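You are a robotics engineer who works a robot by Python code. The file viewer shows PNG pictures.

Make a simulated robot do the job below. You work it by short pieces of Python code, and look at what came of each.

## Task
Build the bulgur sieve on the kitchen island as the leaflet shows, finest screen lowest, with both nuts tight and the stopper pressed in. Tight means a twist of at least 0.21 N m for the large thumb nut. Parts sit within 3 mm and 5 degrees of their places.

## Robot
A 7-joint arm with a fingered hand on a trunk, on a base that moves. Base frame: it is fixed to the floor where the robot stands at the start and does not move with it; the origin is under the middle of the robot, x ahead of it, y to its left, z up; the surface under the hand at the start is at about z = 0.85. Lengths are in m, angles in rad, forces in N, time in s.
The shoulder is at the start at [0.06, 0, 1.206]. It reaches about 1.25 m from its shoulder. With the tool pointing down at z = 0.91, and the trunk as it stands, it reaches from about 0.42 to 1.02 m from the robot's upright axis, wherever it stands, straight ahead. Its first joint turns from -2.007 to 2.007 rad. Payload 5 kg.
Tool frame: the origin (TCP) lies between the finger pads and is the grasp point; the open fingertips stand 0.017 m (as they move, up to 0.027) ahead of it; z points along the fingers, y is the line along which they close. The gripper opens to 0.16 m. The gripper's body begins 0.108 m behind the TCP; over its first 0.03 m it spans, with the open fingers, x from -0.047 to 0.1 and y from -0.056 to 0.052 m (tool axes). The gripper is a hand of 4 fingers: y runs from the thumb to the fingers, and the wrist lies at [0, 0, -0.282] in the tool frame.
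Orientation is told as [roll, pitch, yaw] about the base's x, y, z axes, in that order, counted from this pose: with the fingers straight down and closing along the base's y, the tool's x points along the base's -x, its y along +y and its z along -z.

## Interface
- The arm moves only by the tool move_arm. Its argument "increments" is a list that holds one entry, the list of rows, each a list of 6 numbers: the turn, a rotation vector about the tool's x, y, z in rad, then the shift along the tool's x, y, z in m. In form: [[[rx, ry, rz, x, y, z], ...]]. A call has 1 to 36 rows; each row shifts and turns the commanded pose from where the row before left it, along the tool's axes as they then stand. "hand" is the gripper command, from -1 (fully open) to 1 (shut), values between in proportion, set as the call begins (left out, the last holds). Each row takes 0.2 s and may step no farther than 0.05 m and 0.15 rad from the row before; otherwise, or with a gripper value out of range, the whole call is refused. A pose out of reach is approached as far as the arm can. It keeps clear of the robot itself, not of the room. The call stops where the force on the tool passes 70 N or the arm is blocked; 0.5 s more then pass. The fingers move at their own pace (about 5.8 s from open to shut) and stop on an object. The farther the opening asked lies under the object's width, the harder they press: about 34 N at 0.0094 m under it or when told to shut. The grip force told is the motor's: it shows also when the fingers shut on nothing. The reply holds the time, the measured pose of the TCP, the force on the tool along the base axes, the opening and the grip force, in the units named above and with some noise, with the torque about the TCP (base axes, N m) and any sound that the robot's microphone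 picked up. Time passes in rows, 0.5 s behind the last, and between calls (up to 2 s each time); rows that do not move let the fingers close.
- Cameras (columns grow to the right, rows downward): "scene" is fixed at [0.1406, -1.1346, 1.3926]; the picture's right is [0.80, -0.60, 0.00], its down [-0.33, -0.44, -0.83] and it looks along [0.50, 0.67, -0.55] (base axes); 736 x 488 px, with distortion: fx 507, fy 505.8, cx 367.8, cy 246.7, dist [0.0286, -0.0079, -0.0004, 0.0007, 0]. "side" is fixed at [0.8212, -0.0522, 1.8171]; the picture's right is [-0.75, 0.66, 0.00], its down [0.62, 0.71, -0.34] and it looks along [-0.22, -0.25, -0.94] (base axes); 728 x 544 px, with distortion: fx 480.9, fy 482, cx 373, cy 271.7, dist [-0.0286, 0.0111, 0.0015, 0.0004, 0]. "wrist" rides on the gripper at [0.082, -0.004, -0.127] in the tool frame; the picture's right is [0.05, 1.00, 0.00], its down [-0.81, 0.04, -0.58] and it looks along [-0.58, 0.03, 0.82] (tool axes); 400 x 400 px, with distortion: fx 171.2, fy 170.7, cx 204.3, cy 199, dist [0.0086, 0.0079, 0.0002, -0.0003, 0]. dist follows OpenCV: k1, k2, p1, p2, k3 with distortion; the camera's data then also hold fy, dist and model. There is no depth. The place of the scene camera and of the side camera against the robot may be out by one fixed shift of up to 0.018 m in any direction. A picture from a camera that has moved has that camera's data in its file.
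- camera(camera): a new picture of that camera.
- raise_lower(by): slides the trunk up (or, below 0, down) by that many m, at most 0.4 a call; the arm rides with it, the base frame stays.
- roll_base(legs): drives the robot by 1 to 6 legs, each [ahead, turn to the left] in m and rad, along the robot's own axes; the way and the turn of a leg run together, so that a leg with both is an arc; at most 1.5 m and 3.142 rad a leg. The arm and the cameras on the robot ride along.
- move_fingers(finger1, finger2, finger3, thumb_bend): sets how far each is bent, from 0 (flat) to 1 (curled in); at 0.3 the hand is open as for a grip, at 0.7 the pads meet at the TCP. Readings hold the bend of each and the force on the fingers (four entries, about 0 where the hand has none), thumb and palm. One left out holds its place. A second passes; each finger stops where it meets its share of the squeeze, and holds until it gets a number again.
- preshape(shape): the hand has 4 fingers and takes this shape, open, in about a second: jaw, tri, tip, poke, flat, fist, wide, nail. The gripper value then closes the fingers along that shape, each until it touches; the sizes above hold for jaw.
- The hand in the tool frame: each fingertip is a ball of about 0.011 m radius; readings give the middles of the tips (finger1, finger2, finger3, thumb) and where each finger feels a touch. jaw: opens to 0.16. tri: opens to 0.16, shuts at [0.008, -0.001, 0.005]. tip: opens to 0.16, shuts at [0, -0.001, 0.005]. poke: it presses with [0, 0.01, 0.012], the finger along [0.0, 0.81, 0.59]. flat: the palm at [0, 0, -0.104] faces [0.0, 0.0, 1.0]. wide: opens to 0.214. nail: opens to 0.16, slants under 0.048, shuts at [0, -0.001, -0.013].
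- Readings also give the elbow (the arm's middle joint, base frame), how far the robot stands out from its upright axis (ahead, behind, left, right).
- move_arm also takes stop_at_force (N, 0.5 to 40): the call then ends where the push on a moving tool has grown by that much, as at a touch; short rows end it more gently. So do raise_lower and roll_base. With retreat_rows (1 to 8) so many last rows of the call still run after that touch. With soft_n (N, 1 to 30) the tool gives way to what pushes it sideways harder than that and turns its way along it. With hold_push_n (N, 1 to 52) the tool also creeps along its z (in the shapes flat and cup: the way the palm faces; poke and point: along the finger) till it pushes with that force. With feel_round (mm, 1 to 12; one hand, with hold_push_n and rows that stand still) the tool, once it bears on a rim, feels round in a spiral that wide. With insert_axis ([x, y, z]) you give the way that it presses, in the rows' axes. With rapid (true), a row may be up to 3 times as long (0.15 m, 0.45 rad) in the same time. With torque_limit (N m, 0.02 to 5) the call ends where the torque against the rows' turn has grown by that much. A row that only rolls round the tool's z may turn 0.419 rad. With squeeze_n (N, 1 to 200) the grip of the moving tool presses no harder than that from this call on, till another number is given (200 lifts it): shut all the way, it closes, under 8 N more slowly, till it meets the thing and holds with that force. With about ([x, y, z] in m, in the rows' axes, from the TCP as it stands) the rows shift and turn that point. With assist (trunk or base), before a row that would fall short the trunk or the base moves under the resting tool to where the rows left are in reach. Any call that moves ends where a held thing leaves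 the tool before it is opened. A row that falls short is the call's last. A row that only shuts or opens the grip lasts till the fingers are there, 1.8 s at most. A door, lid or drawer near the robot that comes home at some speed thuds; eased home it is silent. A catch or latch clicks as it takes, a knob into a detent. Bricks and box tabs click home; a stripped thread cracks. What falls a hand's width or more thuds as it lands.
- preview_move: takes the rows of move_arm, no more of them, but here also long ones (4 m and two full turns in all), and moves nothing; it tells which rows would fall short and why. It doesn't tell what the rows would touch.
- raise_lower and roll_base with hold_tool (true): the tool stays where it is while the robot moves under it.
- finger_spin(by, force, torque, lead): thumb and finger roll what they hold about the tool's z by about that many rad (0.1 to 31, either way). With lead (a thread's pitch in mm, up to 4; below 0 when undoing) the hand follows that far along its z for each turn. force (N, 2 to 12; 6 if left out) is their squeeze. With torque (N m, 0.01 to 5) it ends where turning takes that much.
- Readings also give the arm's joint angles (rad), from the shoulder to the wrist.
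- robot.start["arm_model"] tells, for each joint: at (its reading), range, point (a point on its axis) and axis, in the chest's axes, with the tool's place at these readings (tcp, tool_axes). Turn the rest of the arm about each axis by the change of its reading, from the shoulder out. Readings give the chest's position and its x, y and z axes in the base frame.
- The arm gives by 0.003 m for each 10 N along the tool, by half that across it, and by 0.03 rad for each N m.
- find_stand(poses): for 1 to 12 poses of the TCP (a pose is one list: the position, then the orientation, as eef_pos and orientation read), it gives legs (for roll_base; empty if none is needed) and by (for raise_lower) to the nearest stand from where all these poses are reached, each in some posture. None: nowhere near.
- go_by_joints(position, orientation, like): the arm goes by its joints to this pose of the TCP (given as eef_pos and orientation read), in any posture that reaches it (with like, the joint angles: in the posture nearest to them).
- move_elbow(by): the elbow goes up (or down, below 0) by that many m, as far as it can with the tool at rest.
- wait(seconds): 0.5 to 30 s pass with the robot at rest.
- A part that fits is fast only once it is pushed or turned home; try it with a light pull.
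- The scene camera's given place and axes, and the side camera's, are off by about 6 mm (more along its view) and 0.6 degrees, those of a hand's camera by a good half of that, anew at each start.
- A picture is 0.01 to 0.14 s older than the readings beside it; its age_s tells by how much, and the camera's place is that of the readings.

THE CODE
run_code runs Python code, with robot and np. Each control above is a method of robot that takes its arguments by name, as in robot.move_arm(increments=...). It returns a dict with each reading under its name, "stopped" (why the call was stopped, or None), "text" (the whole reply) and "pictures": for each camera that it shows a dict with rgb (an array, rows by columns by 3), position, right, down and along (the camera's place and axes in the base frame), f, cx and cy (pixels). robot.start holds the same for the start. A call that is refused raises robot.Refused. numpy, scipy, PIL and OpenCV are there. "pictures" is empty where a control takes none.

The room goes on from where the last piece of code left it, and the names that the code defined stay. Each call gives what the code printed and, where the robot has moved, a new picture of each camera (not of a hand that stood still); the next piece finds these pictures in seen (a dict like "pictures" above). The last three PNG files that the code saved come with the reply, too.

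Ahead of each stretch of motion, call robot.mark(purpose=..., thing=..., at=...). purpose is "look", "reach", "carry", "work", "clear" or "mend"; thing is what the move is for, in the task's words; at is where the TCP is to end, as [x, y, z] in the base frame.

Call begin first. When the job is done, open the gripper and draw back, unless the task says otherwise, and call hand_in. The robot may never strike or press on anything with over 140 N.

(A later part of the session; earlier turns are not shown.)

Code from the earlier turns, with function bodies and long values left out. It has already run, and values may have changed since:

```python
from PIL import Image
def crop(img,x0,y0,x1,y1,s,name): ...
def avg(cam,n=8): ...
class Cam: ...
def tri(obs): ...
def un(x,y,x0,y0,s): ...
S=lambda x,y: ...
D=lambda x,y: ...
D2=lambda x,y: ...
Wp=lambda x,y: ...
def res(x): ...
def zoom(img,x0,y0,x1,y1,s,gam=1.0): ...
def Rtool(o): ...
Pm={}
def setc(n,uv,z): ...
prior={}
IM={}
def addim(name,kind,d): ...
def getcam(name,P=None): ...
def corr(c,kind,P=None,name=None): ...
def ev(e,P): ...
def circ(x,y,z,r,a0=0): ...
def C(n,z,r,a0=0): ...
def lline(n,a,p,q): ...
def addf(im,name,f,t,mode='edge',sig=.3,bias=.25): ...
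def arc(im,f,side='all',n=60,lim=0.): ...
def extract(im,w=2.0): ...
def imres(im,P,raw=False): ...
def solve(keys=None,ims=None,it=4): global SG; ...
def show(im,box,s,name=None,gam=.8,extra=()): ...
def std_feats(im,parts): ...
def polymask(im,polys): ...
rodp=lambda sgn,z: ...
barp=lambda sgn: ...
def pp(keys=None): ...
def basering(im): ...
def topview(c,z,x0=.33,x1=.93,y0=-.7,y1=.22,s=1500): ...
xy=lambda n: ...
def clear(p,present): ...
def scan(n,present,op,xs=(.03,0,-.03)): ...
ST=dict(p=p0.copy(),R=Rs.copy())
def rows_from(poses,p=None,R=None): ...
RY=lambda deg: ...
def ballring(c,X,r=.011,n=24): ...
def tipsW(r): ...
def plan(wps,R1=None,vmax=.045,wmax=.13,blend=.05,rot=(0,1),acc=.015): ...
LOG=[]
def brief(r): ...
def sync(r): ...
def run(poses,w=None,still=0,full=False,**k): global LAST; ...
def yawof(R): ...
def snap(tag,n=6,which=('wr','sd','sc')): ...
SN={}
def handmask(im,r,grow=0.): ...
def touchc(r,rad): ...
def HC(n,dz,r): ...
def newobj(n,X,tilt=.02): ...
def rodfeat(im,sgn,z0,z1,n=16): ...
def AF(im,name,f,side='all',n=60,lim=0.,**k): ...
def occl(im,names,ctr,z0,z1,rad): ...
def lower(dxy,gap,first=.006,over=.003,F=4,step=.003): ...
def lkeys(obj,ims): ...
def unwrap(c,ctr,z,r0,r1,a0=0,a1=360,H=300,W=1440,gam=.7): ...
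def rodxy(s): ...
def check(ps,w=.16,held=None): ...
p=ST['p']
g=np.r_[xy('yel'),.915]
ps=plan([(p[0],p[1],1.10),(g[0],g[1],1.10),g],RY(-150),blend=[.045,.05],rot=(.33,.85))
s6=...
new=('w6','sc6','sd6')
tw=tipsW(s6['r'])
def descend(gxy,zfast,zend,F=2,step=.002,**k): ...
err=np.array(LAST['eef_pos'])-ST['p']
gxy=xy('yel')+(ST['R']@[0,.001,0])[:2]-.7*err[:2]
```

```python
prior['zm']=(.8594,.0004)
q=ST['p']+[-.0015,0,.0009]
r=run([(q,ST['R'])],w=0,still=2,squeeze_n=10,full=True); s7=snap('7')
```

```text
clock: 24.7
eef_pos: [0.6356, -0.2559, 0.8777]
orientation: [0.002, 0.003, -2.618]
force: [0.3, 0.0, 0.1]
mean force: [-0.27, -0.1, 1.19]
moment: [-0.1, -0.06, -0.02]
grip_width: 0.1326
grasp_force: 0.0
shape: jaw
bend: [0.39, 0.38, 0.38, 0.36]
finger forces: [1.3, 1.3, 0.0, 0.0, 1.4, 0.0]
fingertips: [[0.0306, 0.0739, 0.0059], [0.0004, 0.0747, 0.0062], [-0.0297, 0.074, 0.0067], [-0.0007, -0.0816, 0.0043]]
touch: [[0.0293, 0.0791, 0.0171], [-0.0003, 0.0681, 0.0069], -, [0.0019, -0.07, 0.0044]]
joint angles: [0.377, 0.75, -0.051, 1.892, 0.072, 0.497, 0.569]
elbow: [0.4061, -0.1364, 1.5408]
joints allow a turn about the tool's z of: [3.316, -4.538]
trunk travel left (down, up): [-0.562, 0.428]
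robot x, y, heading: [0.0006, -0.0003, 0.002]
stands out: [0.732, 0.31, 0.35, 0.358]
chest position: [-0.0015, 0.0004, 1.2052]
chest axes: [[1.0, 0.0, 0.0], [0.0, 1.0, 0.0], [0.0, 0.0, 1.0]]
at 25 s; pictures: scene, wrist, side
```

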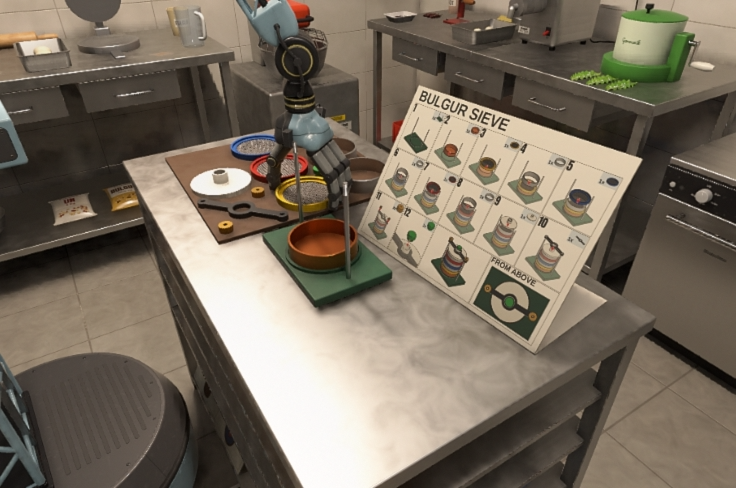

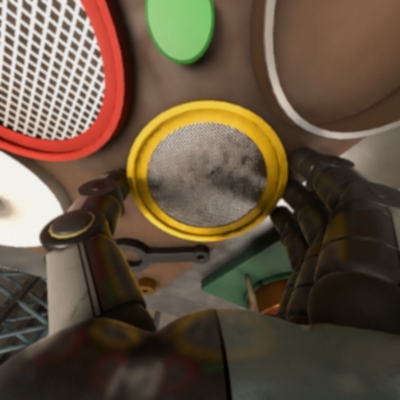

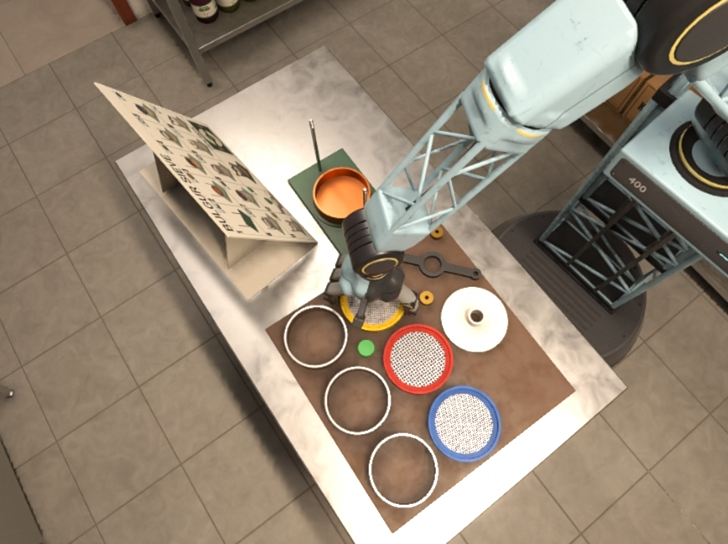

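```python
r=run([],w=0,still=2,full=True); s7=snap('7')
```

```text
clock: 25.6
eef_pos: [0.6355, -0.2558, 0.8782]
orientation: [0.006, 0.002, -2.618]
force: [-0.3, 0.1, 2.4]
mean force: [0.43, -0.76, 2.22]
moment: [-0.22, -0.11, -0.01]
grip_width: 0.1246
grasp_force: 10.5
shape: jaw
bend: [0.41, 0.38, 0.41, 0.37]
finger forces: [2.8, 1.6, 2.6, 0.0, 4.2, 0.0]
fingertips: [[0.0301, 0.0673, 0.0063], [0.0004, 0.0747, 0.0062], [-0.0295, 0.068, 0.0057], [-0.0006, -0.0812, 0.0047]]
touch: [[0.0266, 0.0652, 0.0106], [-0.0005, 0.0665, 0.0061], [-0.0249, 0.0685, 0.0147], [0.0021, -0.0692, 0.0025]]
joint angles: [0.377, 0.749, -0.052, 1.894, 0.072, 0.496, 0.569]
elbow: [0.4061, -0.1419, 1.5439]
joints allow a turn about the tool's z of: [3.316, -4.538]
trunk travel left (down, up): [-0.562, 0.428]
robot x, y, heading: [0.0006, -0.0003, 0.002]
stands out: [0.732, 0.31, 0.35, 0.357]
chest position: [-0.0017, 0.0004, 1.2052]
chest axes: [[1.0, 0.0, 0.0001], [0.0, 1.0, 0.0], [-0.0001, 0.0, 1.0]]
at 26 s; pictures: scene, wrist, side
```

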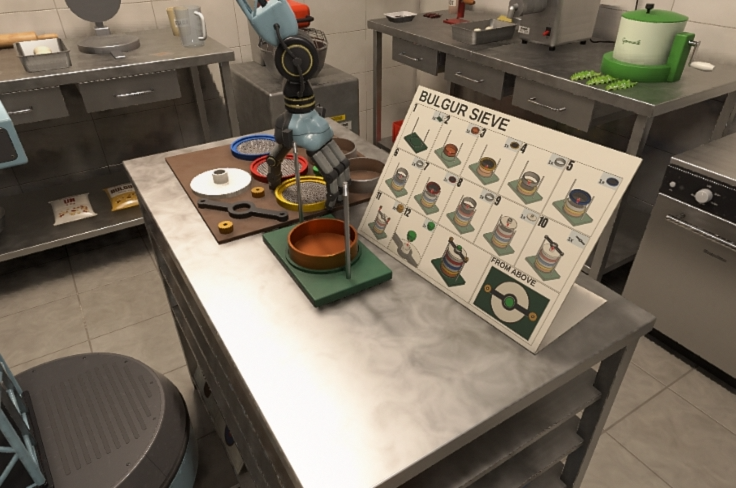

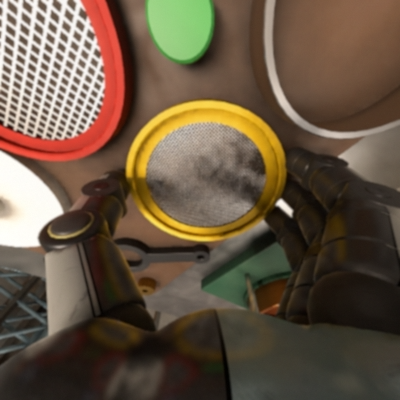

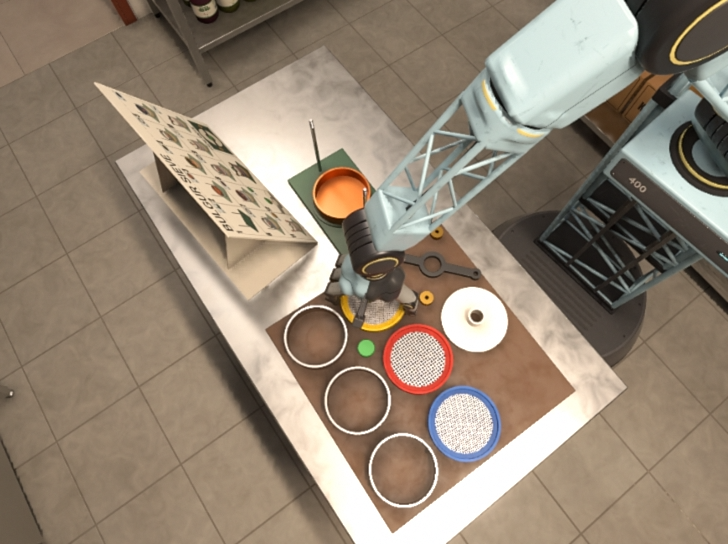

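```python
ST['p']=np.array([.6362,-.2557,.8778])
robot.mark(purpose='carry',thing='finest (yellow) screen',at=[Pm['bx'],Pm['by'],.915])
def liftoff(dz=(.0015,.003,.007,.015,.025),**k):
    p=ST['p'].copy(); return run([(p+[0,0,d],ST['R']) for d in dz],**k)
r=liftoff(squeeze_n=12,full=True)
s8=snap('8'); Image.fromarray(np.hstack([zoom(s7['wr']['rgb'],100,80,320,260,4),zoom(s8['wr']['rgb'],100,80,320,260,4)])).save('a.png')
```

```text
clock: 27.1
eef_pos: [0.637, -0.2552, 0.9017]
orientation: [0.0, 0.002, -2.618]
force: [-0.2, -0.3, -0.4]
moment: [0.0, 0.02, 0.03]
grip_width: 0.1225
grasp_force: 11.9
shape: jaw
bend: [0.41, 0.38, 0.42, 0.38]
finger forces: [4.0, 4.1, 3.4, 0.0, 11.8, 0.0]
fingertips: [[0.0311, 0.0674, 0.0073], [-0.0003, 0.0742, 0.0068], [-0.0303, 0.0671, 0.0075], [0.0, -0.0803, 0.0038]]
touch: [[0.0272, 0.06, 0.0053], [0.0, 0.066, 0.0063], [-0.0261, 0.0585, 0.0075], [0.0004, -0.0693, 0.0022]]
joint angles: [0.374, 0.71, -0.056, 1.895, 0.072, 0.538, 0.569]
elbow: [0.3939, -0.1341, 1.5556]
joints allow a turn about the tool's z of: [3.316, -4.538]
trunk travel left (down, up): [-0.562, 0.428]
robot x, y, heading: [0.0006, -0.0003, 0.002]
stands out: [0.732, 0.31, 0.35, 0.356]
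chest position: [-0.0013, 0.0002, 1.2052]
chest axes: [[1.0, 0.0, -0.0003], [0.0, 1.0, 0.0001], [0.0003, -0.0001, 1.0]]
at 27 s; pictures: scene, wrist, side, a.png
```

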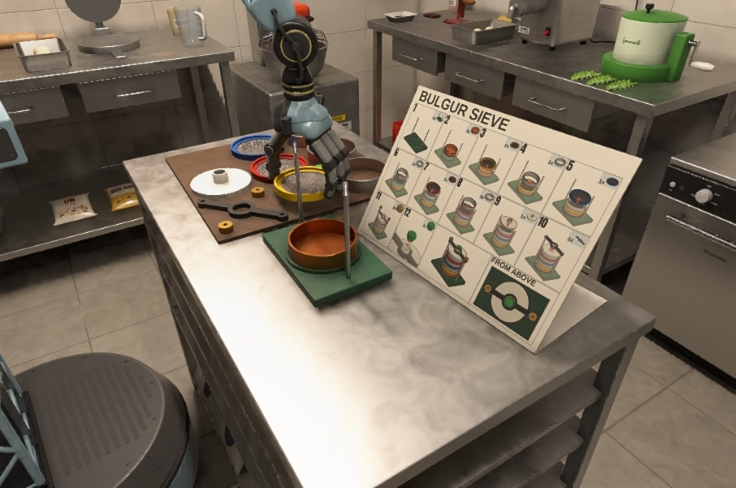

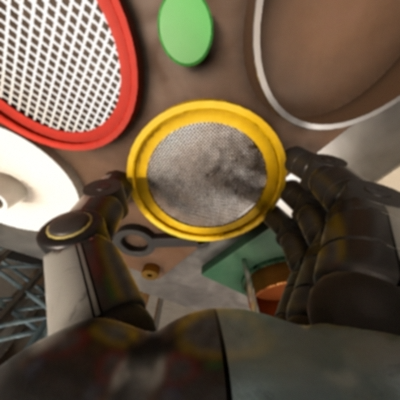

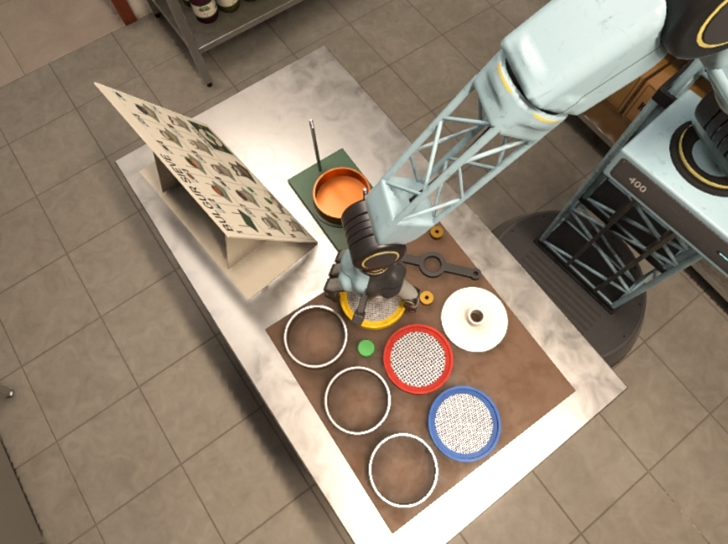

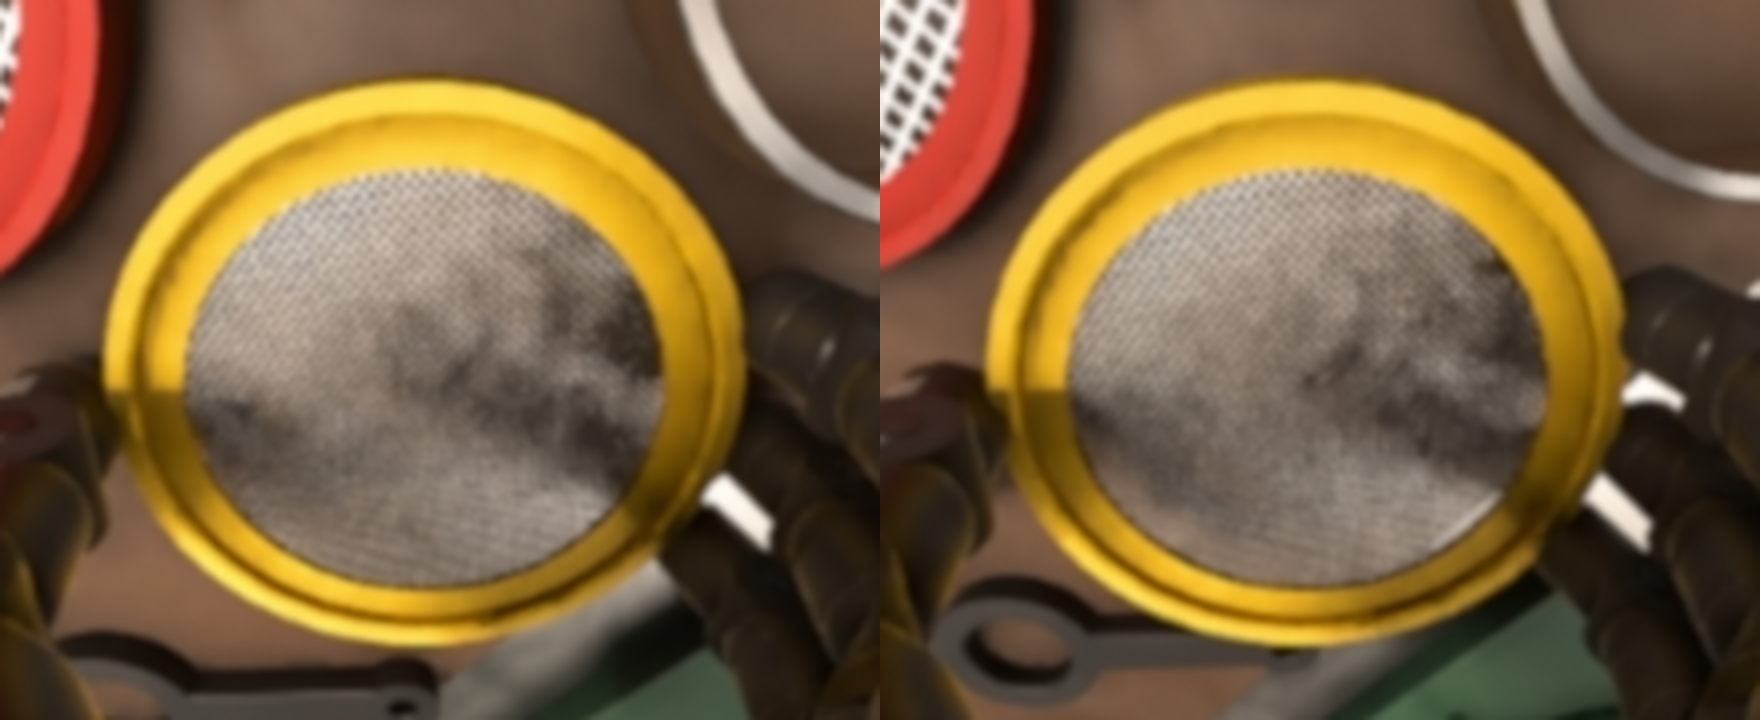

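```python
def carry_to(stackxy,z,yaw,inhand,held,zc=1.10,first=None,rot=(.1,.65),w=.13,thing='',pre=()):
    R1=RY(yaw); tg=np.r_[stackxy,z]-R1@[inhand[0],inhand[1],0]; p=ST['p'].copy()
    ps0=[(p+[0,0,d],ST['R']) for d in pre]
    if pre: ST['p']=ps0[-1][0]
    wps=first or [(p[0],p[1],zc)]
    ps=ps0+plan(list(wps)+[(tg[0],tg[1],zc),tg],R1,blend=[.06]*len(wps)+[.04],rot=rot); ST['p']=p
    if check(ps,w,held)<.010: print('not run'); return None
    robot.mark(purpose='carry',thing=thing,at=[float(tg[0]),float(tg[1]),z-.015])
    return run(ps,full=True)
def hover_fit(tag,kind,depth,inhand,stack_top,n=6,rods=(.01,.1)):
    s=snap(tag,n); h='h'+tag; ims=['w'+tag,'sc'+tag,'sd'+tag]
    for k,im in zip(('wr','sc','sd'),ims): addim(im,k,s[k]); handmask(im,s['r'],-.002)
    newobj(h,np.array(s['r']['eef_pos'])+Rtool(s['r']['orientation'])@[inhand[0],inhand[1],depth],.03)
    w=ims[0]; std_feats(w,['base']); cp=getcam(w).p[:2]; near='+' if np.linalg.norm(cp-rodxy('+'))<np.linalg.norm(cp-rodxy('-')) else '-'
    rodfeat(w,near,.01,.15,24); rodfeat(w,'-' if near=='+' else '+',.01,.15,24)
    occl(w,['be','rod'+('-' if near=='+' else '+')],xy(h),.87,Pm[h+'z']+(.032 if kind=='ring' else .016),.069)
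    for im in ims:
        if kind=='scr':
            AF(im,'hT',HC(h,'scr_h','scr_r'),'far',lim=.03 if im!=w else 1); AF(im,'hM',HC(h,'mesh_h','mesh_r'),mode='chroma',sig=.3 if im==w else .6)
            if im!=w: AF(im,'hTn',HC(h,'scr_h','scr_r'),'near',lim=.4,bias=.4)
        elif kind=='ring':
            AF(im,'hT',HC(h,'ring_h','ring_r'),mode='blob',sig=.4)
        elif kind=='lid':
            AF(im,'hT',HC(h,'lid_h','lid_r'),bias=.5)
    for ww in (4,2.5,1.5,1.2):
        for im in ims: extract(im,ww if im==w else min(ww,1.5))
        c=solve(lkeys([h],ims),ims,it=2)
    pp(lkeys([h],ims)); print(c,imres(w,Pm,True))
    show(w,(60,0,400,280),4,'a.png',gam=.7)
    u=getcam(ims[1]).proj([Pm[h+'x'],Pm[h+'y'],Pm[h+'z']])[0].astype(int); v=getcam(ims[2]).proj([Pm[h+'x'],Pm[h+'y'],Pm[h+'z']])[0].astype(int)
    Image.fromarray(np.hstack([show(ims[1],(u[0]-55,u[1]-45,u[0]+55,u[1]+55),8,gam=.65),show(ims[2],(v[0]-48,v[1]-50,v[0]+48,v[1]+50),8,gam=.65)])).save('b.png')
    print('offset from base centre',xy(h)-xy('b'),'bottom over stack top',Pm[h+'z']-stack_top); return h
ih,_=touchc(LAST,.0675); print(ih,_)
r=carry_to(xy('b'),.931,-128,ih,(.069,.02),thing='finest (yellow) screen')
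if r: h=hover_fit('9','scr',.0183,ih,.9028)
```

```text
[ 0.0023 -0.0021] [-0.0006  0.0007 -0.0005 -0.0003]
rows 15 clear rods (np.float64(0.015), 10) leaflet (np.float64(0.046), 14)
clock: 30.5
eef_pos: [0.5389, -0.4745, 0.9283]
orientation: [-0.004, 0.001, -2.238]
force: [0.7, -0.1, -0.4]
moment: [-0.01, -0.02, 0.01]
grip_width: 0.1225
grasp_force: 11.8
shape: jaw
bend: [0.41, 0.38, 0.42, 0.38]
finger forces: [4.1, 4.1, 3.4, 0.1, 11.8, 0.0]
fingertips: [[0.0311, 0.0674, 0.0073], [-0.0003, 0.0742, 0.0068], [-0.0303, 0.0671, 0.0075], [0.0, -0.0803, 0.0038]]
touch: [[0.0274, 0.0601, 0.0059], [-0.0002, 0.0663, 0.0059], [-0.0258, 0.0587, 0.0069], [0.0008, -0.0701, 0.002]]
joint angles: [0.757, 0.723, -0.031, 1.772, 0.035, 0.651, -0.143]
elbow: [0.3252, -0.2505, 1.554]
joints allow a turn about the tool's z of: [4.014, -3.665]
trunk travel left (down, up): [-0.562, 0.428]
robot x, y, heading: [0.0006, -0.0003, 0.002]
stands out: [0.638, 0.31, 0.35, 0.565]
chest position: [-0.0016, 0.0002, 1.2051]
chest axes: [[1.0, -0.0001, 0.0], [0.0001, 1.0, 0.0002], [0.0, -0.0002, 1.0]]
h9x=0.5377(0.1)  h9y=-0.4735(0.2)  h9z=0.9109(0.3)  h9tx=0.0134(3.4)  h9ty=-0.0094(3.7)  w9_e0=-0.0007(0.1)  w9_e1=-0.0005(0.1)  w9_e2=0.0003(0.3)  w9_e3=-0.0010(0.7)  w9_e4=0.0007(0.8)  w9_e5=0.0001(0.7)
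(np.float64(27.820947577311394), 320) [('be0', 6, -0.25, 0.07), ('be2', 9, -0.01, 0.0), ('be3', 15, 0.02, 0.01), ('rod+1', 19, 0.15, 0.32), ('rod+-1', 22, 0.24, 0.42), ('rod-1', 12, -0.45, 0.07), ('rod--1', 12, 0.4, 0.08), ('hT', 35, -0.19, 0.19), ('hM', 60, 0.12, 0.12)]
offset from base centre [-0.0008 -0.003 ] bottom over stack top 0.008111132132730847
at 30 s; pictures: scene, wrist, side, a.png, b.png
```

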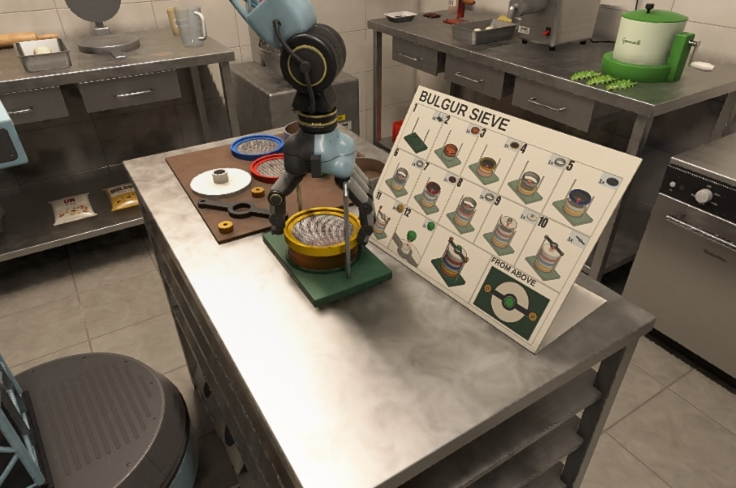

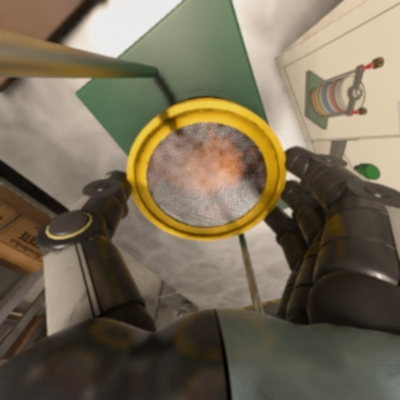

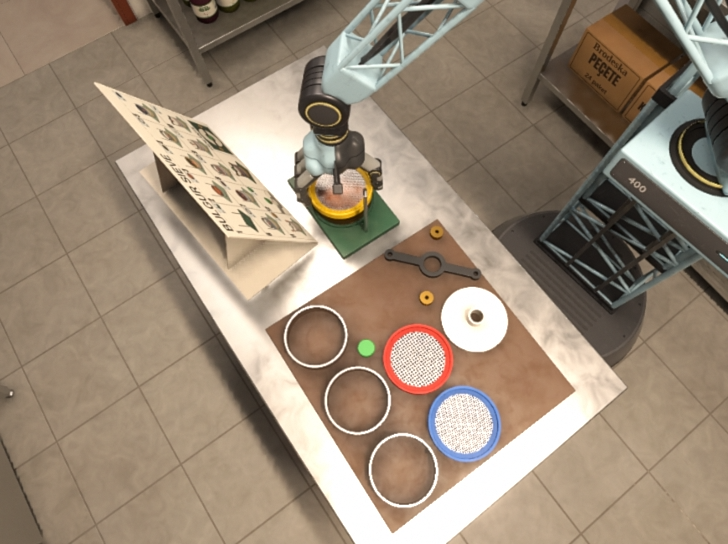

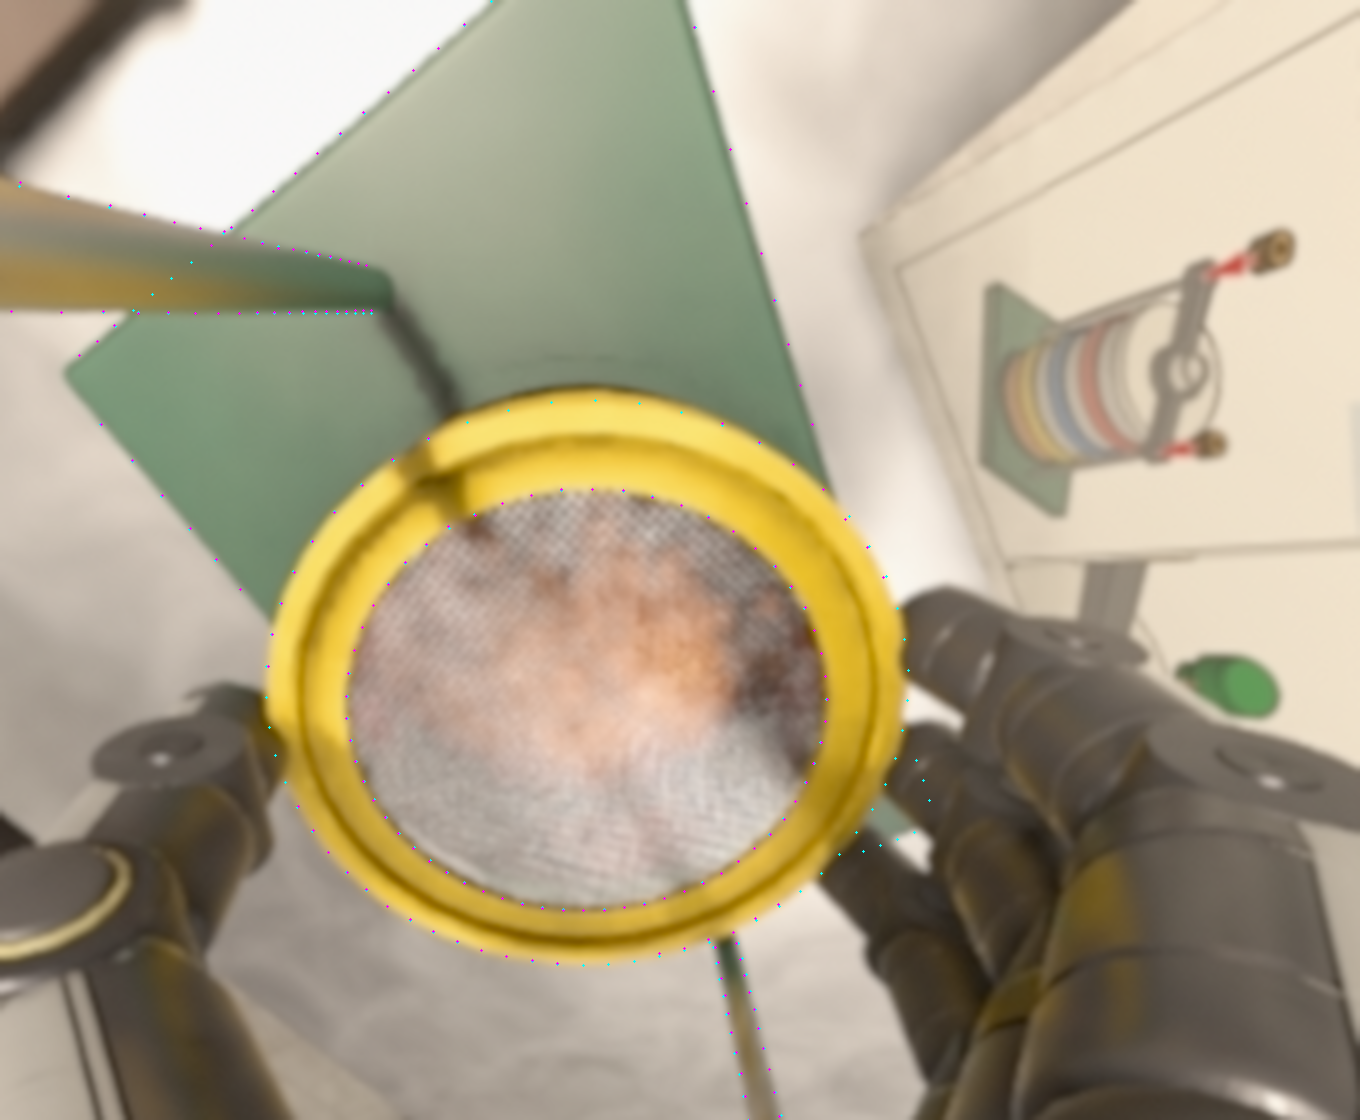

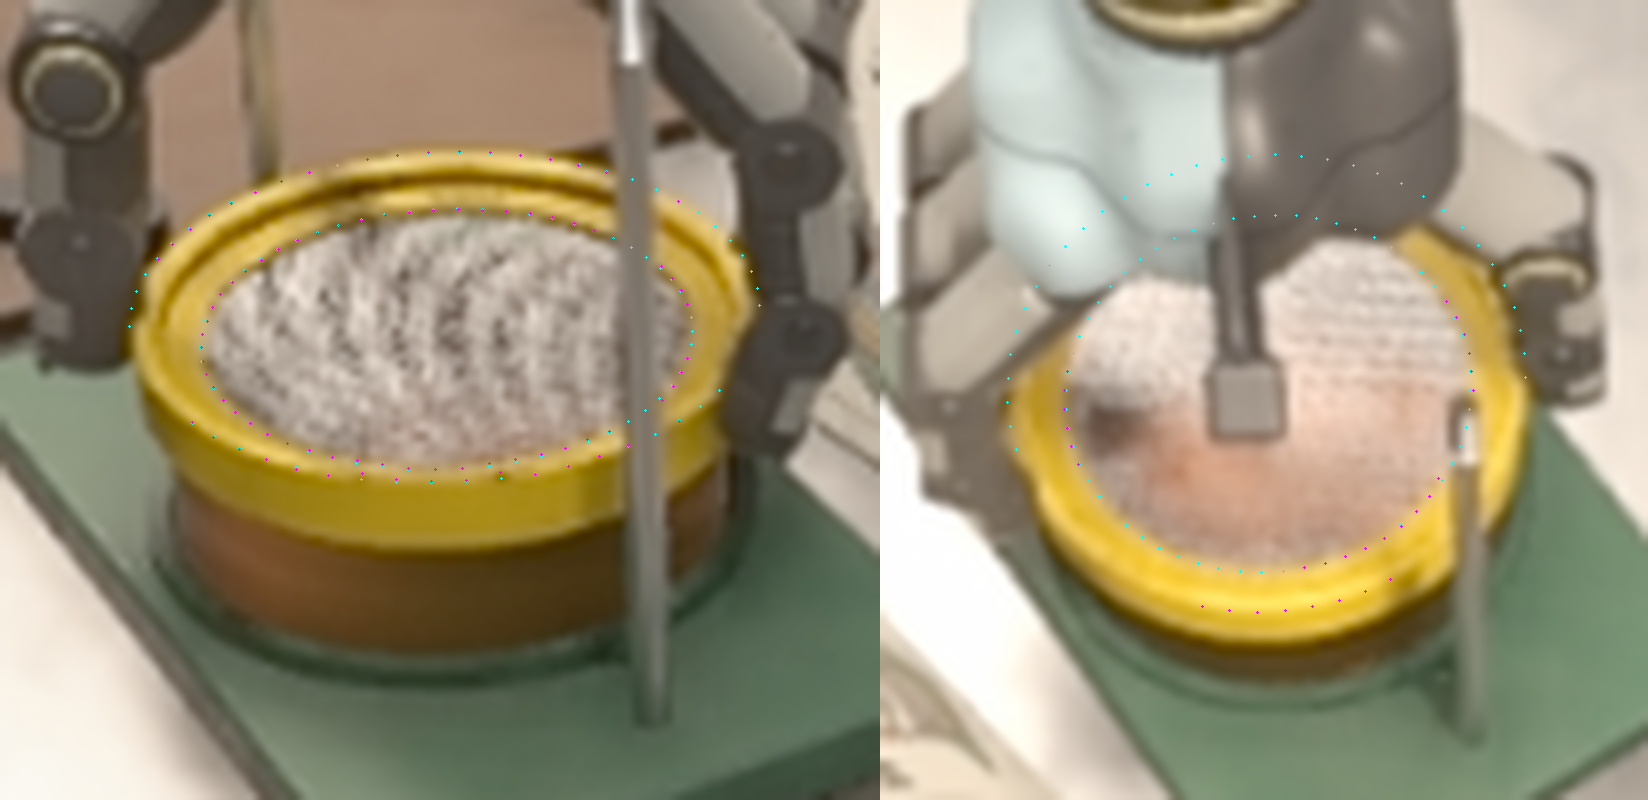

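```python
def wait(t=.5):
    global LAST
    r=robot.wait(seconds=t); LAST=r; brief(r); print('mean force',r.get('mean force')); return r
print(ST['p']); wait()
for im in('w9','sc9','sd9'): IM[im]['feats']=[]
Pm['ledge_h']=.0095; Pm['mesh_h2']=.008; Pm['lip_ri']=.063
def scr_feats(im,h,wr):
    AF(im,'hT',HC(h,'scr_h','scr_r'),'far',lim=1 if wr else .03,mode='chroma' if wr else 'edge')
    AF(im,'hMn',HC(h,'ledge_h','mesh_r'),'near',mode='chroma',sig=.3 if wr else .6); AF(im,'hMf',HC(h,'mesh_h2','mesh_r'),'far',mode='chroma',sig=.3 if wr else .6)
    if not wr: AF(im,'hTn',HC(h,'scr_h','scr_r'),'near',lim=.4,bias=.4); AF(im,'hB',HC(h,0,'scr_r'),'near',lim=.3,bias=.4)
s=snap('10'); h='h10'; ims=['w10','sc10','sd10']
for k,im in zip(('wr','sc','sd'),ims): addim(im,k,s[k]); handmask(im,s['r'],-.002)
newobj(h,np.array(s['r']['eef_pos'])+Rtool(s['r']['orientation'])@[ih[0],ih[1],.0183],.03)
std_feats('w10',['base']); rodfeat('w10','+',.01,.15,24); rodfeat('w10','-',.01,.15,24); occl('w10',['be','rod-'],xy(h),.87,.93,.069)
for im in ims: scr_feats(im,h,im=='w10')
for ww in (4,3,2,1.5):
    for im in ims: extract(im,ww if im=='w10' else 1.5)
    c=solve(lkeys([h],ims)+['ledge_h','mesh_h2'],ims,it=2)
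pp(lkeys([h],ims)+['ledge_h','mesh_h2']); 
for im in ims: print(imres(im,Pm,True))
print(xy(h)-xy('b'),Pm[h+'z']-.9028, Rtool(s['r']['orientation']).T@(np.r_[xy(h),Pm[h+'z']]-s['r']['eef_pos']))
show('w10',(110,80,310,260),6,'a.png',gam=.7)
Image.fromarray(np.vstack([unwrap(getcam(im),xy(h),Pm[h+'z']+Pm['scr_h'],.048,.074,H=300) for im in ims]+[unwrap(getcam('w6'),xy('yel'),Pm['zm']+Pm['scr_h'],.048,.074,H=300)])).save('b.png')
```

```text
[ 0.5388 -0.4736  0.931 ]
t 31.0 stop None pos [0.5389, -0.4737, 0.9292] rpy° [  -0.23    0.06 -128.23] F [-0.8, -0.4, -0.5] M [0.0, -0.01, 0.0] w 0.1225 gf 11.6
mean force [0.3, 0.71, -0.47]
h10x=0.5375(0.1)  h10y=-0.4728(0.1)  h10z=0.9111(0.3)  h10tx=0.0127(3.1)  h10ty=-0.0072(3.4)  w10_e0=-0.0007(0.1)  w10_e1=-0.0011(0.1)  w10_e2=-0.0000(0.3)  w10_e3=-0.0010(0.7)  w10_e4=0.0003(0.8)  w10_e5=-0.0001(0.8)  ledge_h=0.0095(0.6)  mesh_h2=0.0095(0.4)
[('be0', 6, -0.09, 0.0), ('be2', 9, 0.01, 0.0), ('be3', 14, 0.1, 0.15), ('rod+1', 20, -0.05, 0.22), ('rod+-1', 22, 0.19, 0.16), ('rod-1', 11, -0.3, 0.15), ('rod--1', 11, 0.4, 0.15), ('hT', 40, -0.02, 0.21), ('hMn', 16, 0.09, 0.15), ('hMf', 44, 0.09, 0.14)]
[('hT', 5, 0.1, 0.15), ('hMn', 25, -0.0, 0.14), ('hMf', 27, -0.1, 0.15), ('hTn', 15, -0.09, 0.14), ('hB', 18, 0.22, 0.23)]
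[('hMn', 15, 0.0, 0.13), ('hMf', 9, 0.2, 0.15), ('hTn', 8, -0.2, 0.0), ('hB', 14, 0.01, 0.15)]
[-0.001  -0.0023] 0.008339302961894002 [-0.0002 -0.0016  0.0181]
at 31 s; pictures: scene, wrist, side, a.png, b.png
```

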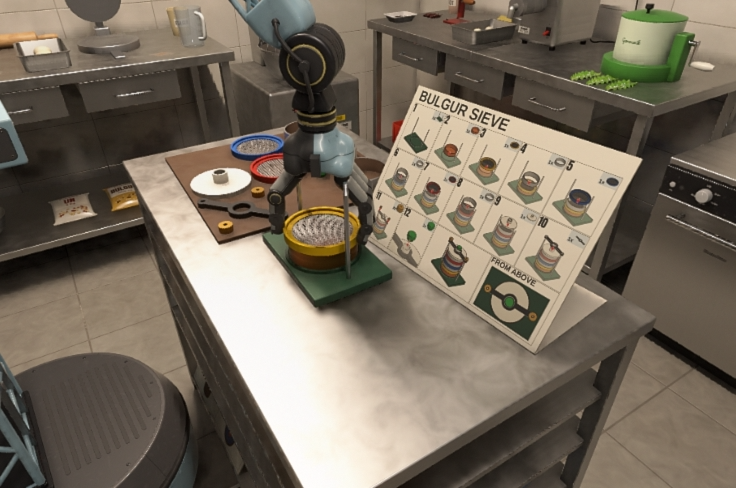

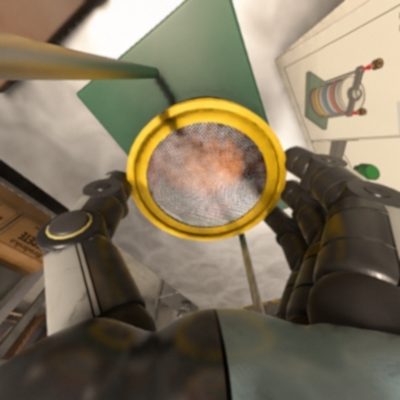

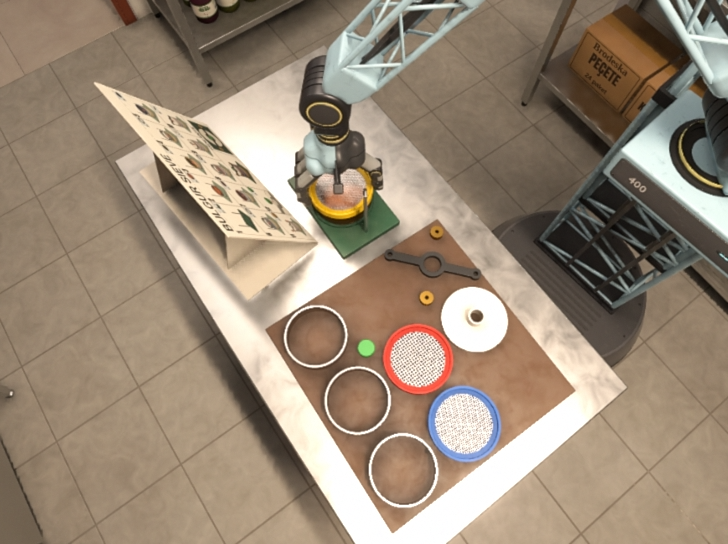

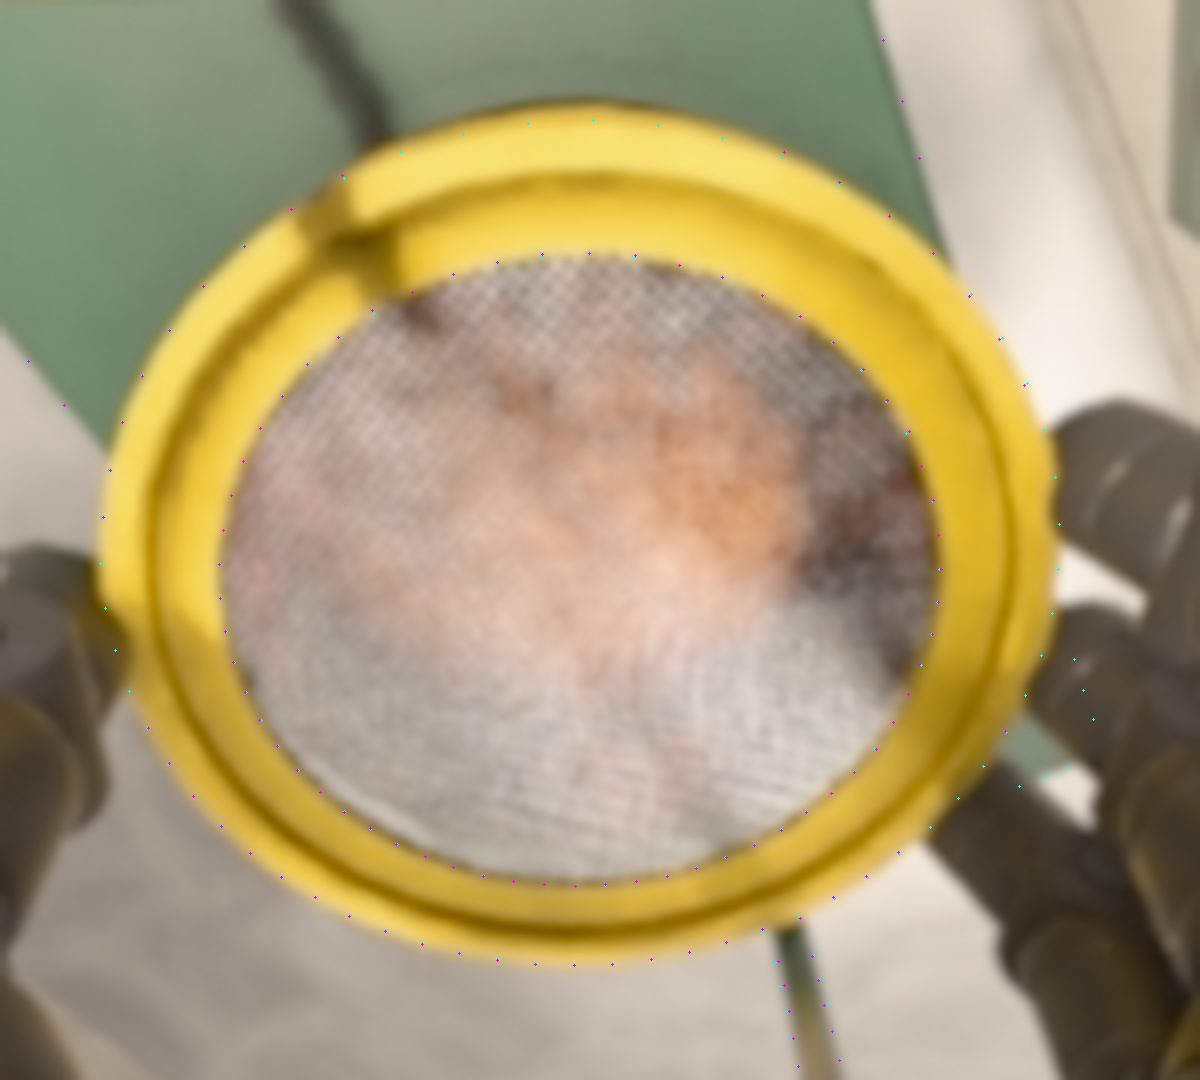

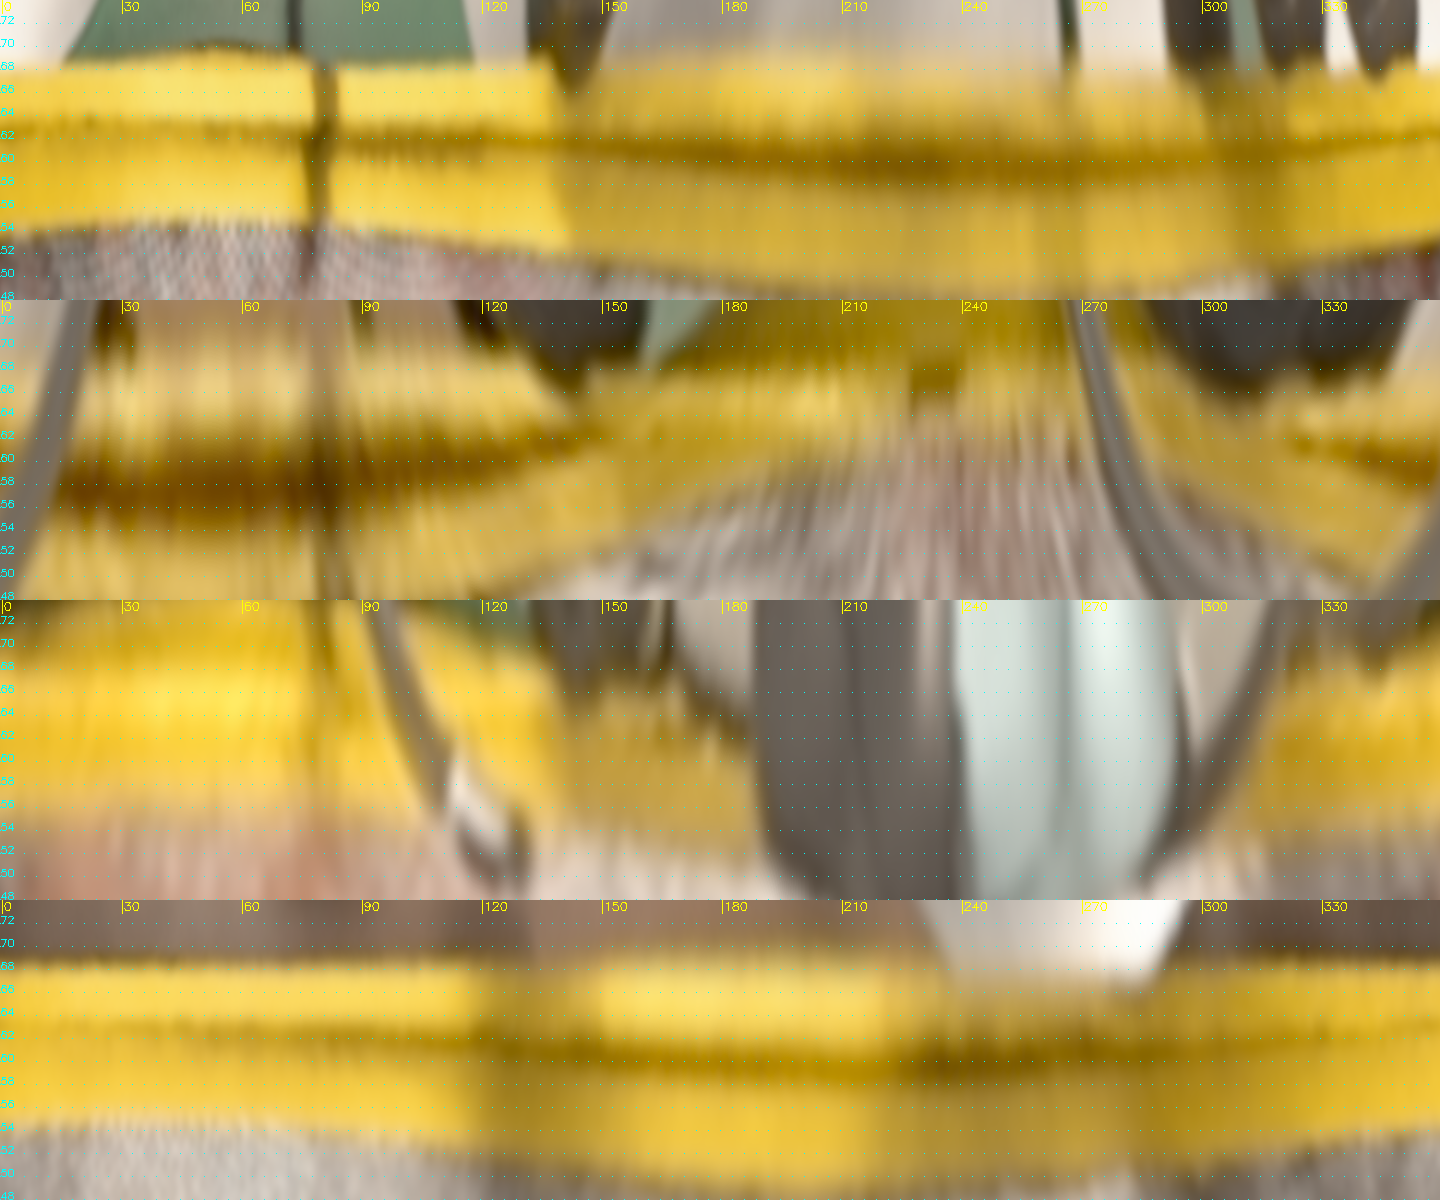

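```python
def lower(dxy,gap,first=.004,over=.003,F=4,step=.0025):
    p=ST['p'].copy(); R=ST['R'].copy(); q=p+[dxy[0],dxy[1],-first]; ps=[(p+(q-p)*[.8,.8,.4],R),(q,R)]
    n=int(np.ceil((gap+over-first)/step))
    for i in range(1,n+1): ps.append((q-[0,0,(gap+over-first)*i/n],R))
    e0=np.array(LAST['eef_pos']); r=run(ps,stop_at_force=F); d=np.array(r['eef_pos'])-e0
    if r['stopped']: ST['R']=R; ST['p']=np.r_[q[:2],r['eef_pos'][2]]
    print('moved',d,'wanted',np.r_[dxy,-gap]); extra(r); return r,-d[2]
STD={'stopped','text','clock','eef_pos','orientation','force','moment','grip_width','grasp_force','shape','bend','finger forces','fingertips','joint angles','elbow','trunk travel left (down, up)','robot x, y, heading','stands out','chest position','chest axes','pictures','touch',"joints allow a turn about the tool's z of"}
def extra(r):
    for l in r['text'].split('\n'):
        if l.split(':')[0] not in STD or l.startswith(('touch','finger forces')): print('   ',l)
robot.mark(purpose='carry',thing='finest (yellow) screen',at=[.5397,-.4714,.9155])
r,d=lower([.0009,.0022],.0138)
```

```text
t 32.9 stop stopped in row 7: the force on the tool changed by as much as was asked; the commanded pose now lies on the row's line, as far along as the tool got pos [0.5412, -0.4731, 0.919] rpy° [  -0.23   -0.11 -128.11] F [-1.1, -0.6, 0.4] M [0.0, 0.1, -0.02] w 0.1215 gf 12.2
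moved [ 0.0023  0.0006 -0.0102] wanted [ 0.0009  0.0022 -0.0138]
    finger forces: [4.4, 4.3, 3.7, 0.0, 12.9, 0.0]
    touch: [[0.0271, 0.0598, 0.0055], [0.0, 0.066, 0.0062], [-0.0255, 0.0591, 0.0064], [0.001, -0.07, 0.0019]]
    stopped in row 7: the force on the tool changed by as much as was asked; the commanded pose now lies on the row's line, as far along as the tool got
at 33 s; pictures: scene, wrist, side
```

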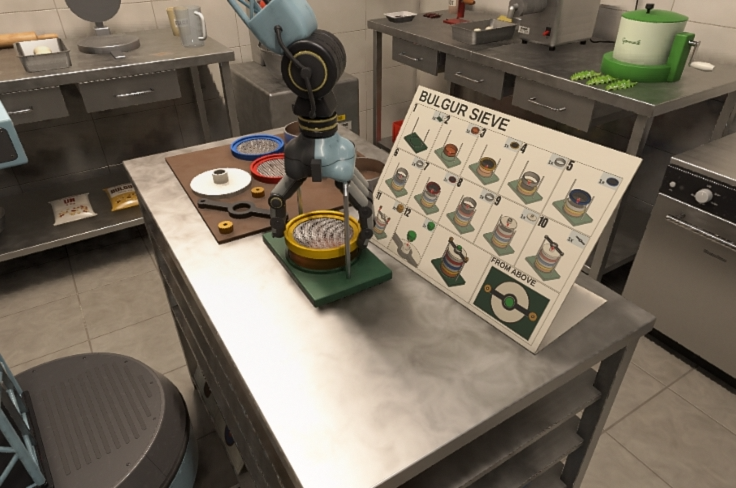

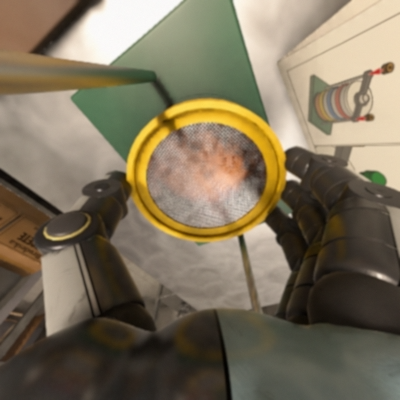

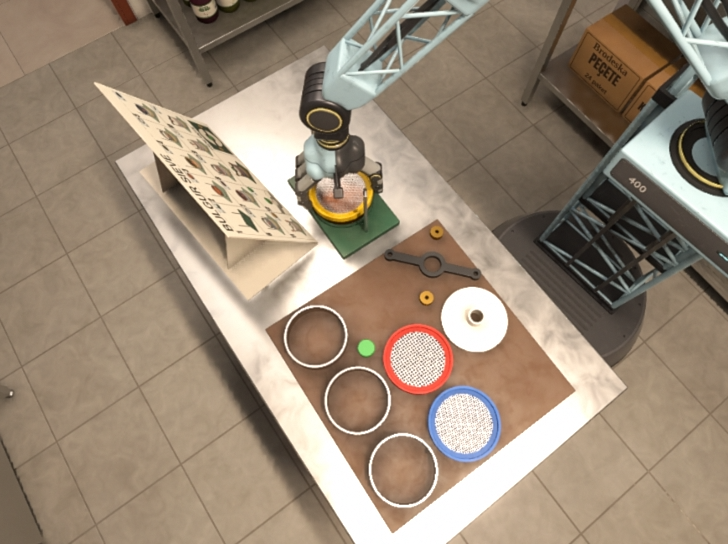

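```python
def hover_fit(tag,kind,depth,inhand,stack_top,n=6,pics=True):
    s=snap(tag,n); h='h'+tag; ims=['w'+tag,'sc'+tag,'sd'+tag]
    for k,im in zip(('wr','sc','sd'),ims): addim(im,k,s[k]); handmask(im,s['r'],-.002)
    newobj(h,np.array(s['r']['eef_pos'])+Rtool(s['r']['orientation'])@[inhand[0],inhand[1],depth],.04)
    w=ims[0]
    for j in range(3): prior[w+'_e%d'%j]=(0,.0007)
    std_feats(w,['base']); cp=getcam(w).p[:2]; near='+' if np.linalg.norm(cp-rodxy('+'))<np.linalg.norm(cp-rodxy('-')) else '-'; far='-' if near=='+' else '+'
    rodfeat(w,near,.01,.15,24); rodfeat(w,far,.01,.15,24)
    occl(w,['be','rod'+far],xy(h),.87,Pm[h+'z']+(.032 if kind=='ring' else .016),.069)
    for im in ims:
        if kind=='scr':
            scr_feats(im,h,im==w)
            if im==w: AF(im,'hT',HC(h,'scr_h','scr_r'),'far',lim=.02,mode='chroma')
        elif kind=='ring':
            AF(im,'hT',HC(h,'ring_h','ring_r'),mode='blob',sig=.4)
        elif kind=='lid':
            AF(im,'hT',HC(h,'lid_h','lid_r'),bias=.5)
    for ww in (4,2.5,1.5,1.2):
        for im in ims: extract(im,ww if im==w else min(ww,1.5))
        c=solve(lkeys([h],ims),ims,it=2)
    pp(lkeys([h],ims)); print(c)
    if pics:
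        show(w,(100,70,320,270),4,'a.png',gam=.7)
        u=getcam(ims[1]).proj([Pm[h+'x'],Pm[h+'y'],Pm[h+'z']])[0].astype(int); v=getcam(ims[2]).proj([Pm[h+'x'],Pm[h+'y'],Pm[h+'z']])[0].astype(int)
        Image.fromarray(np.hstack([show(ims[1],(u[0]-55,u[1]-45,u[0]+55,u[1]+55),7,gam=.65),show(ims[2],(v[0]-48,v[1]-50,v[0]+48,v[1]+50),7,gam=.65)])).save('b.png')
    print('offset from base centre',xy(h)-xy('b'),'bottom over stack top',round(Pm[h+'z']-stack_top,4),'in hand',Rtool(s['r']['orientation']).T@(np.r_[xy(h),Pm[h+'z']]-s['r']['eef_pos'])); return h
h=hover_fit('11','scr',.0175,[0,-.0016],.9028)
print(LOG[-1]['joint angles'],SN['10']['r']['joint angles'])
```

```text
h11x=0.5392(0.1)  h11y=-0.4712(0.1)  h11z=0.9023(0.3)  h11tx=0.0236(2.8)  h11ty=-0.0015(3.2)  w11_e0=-0.0004(0.2)  w11_e1=-0.0005(0.1)  w11_e2=0.0009(0.3)  w11_e3=-0.0001(0.7)  w11_e4=-0.0001(0.8)  w11_e5=0.0006(0.8)
(np.float64(31.427442891951166), 352)
offset from base centre [ 0.0007 -0.0008] bottom over stack top -0.0005 in hand [ 0.0003 -0.0027  0.0167]
[0.75, 0.737, -0.033, 1.772, 0.035, 0.639, -0.138] [0.757, 0.721, -0.031, 1.773, 0.035, 0.651, -0.143]
at 33 s; pictures: a.png, b.png
```

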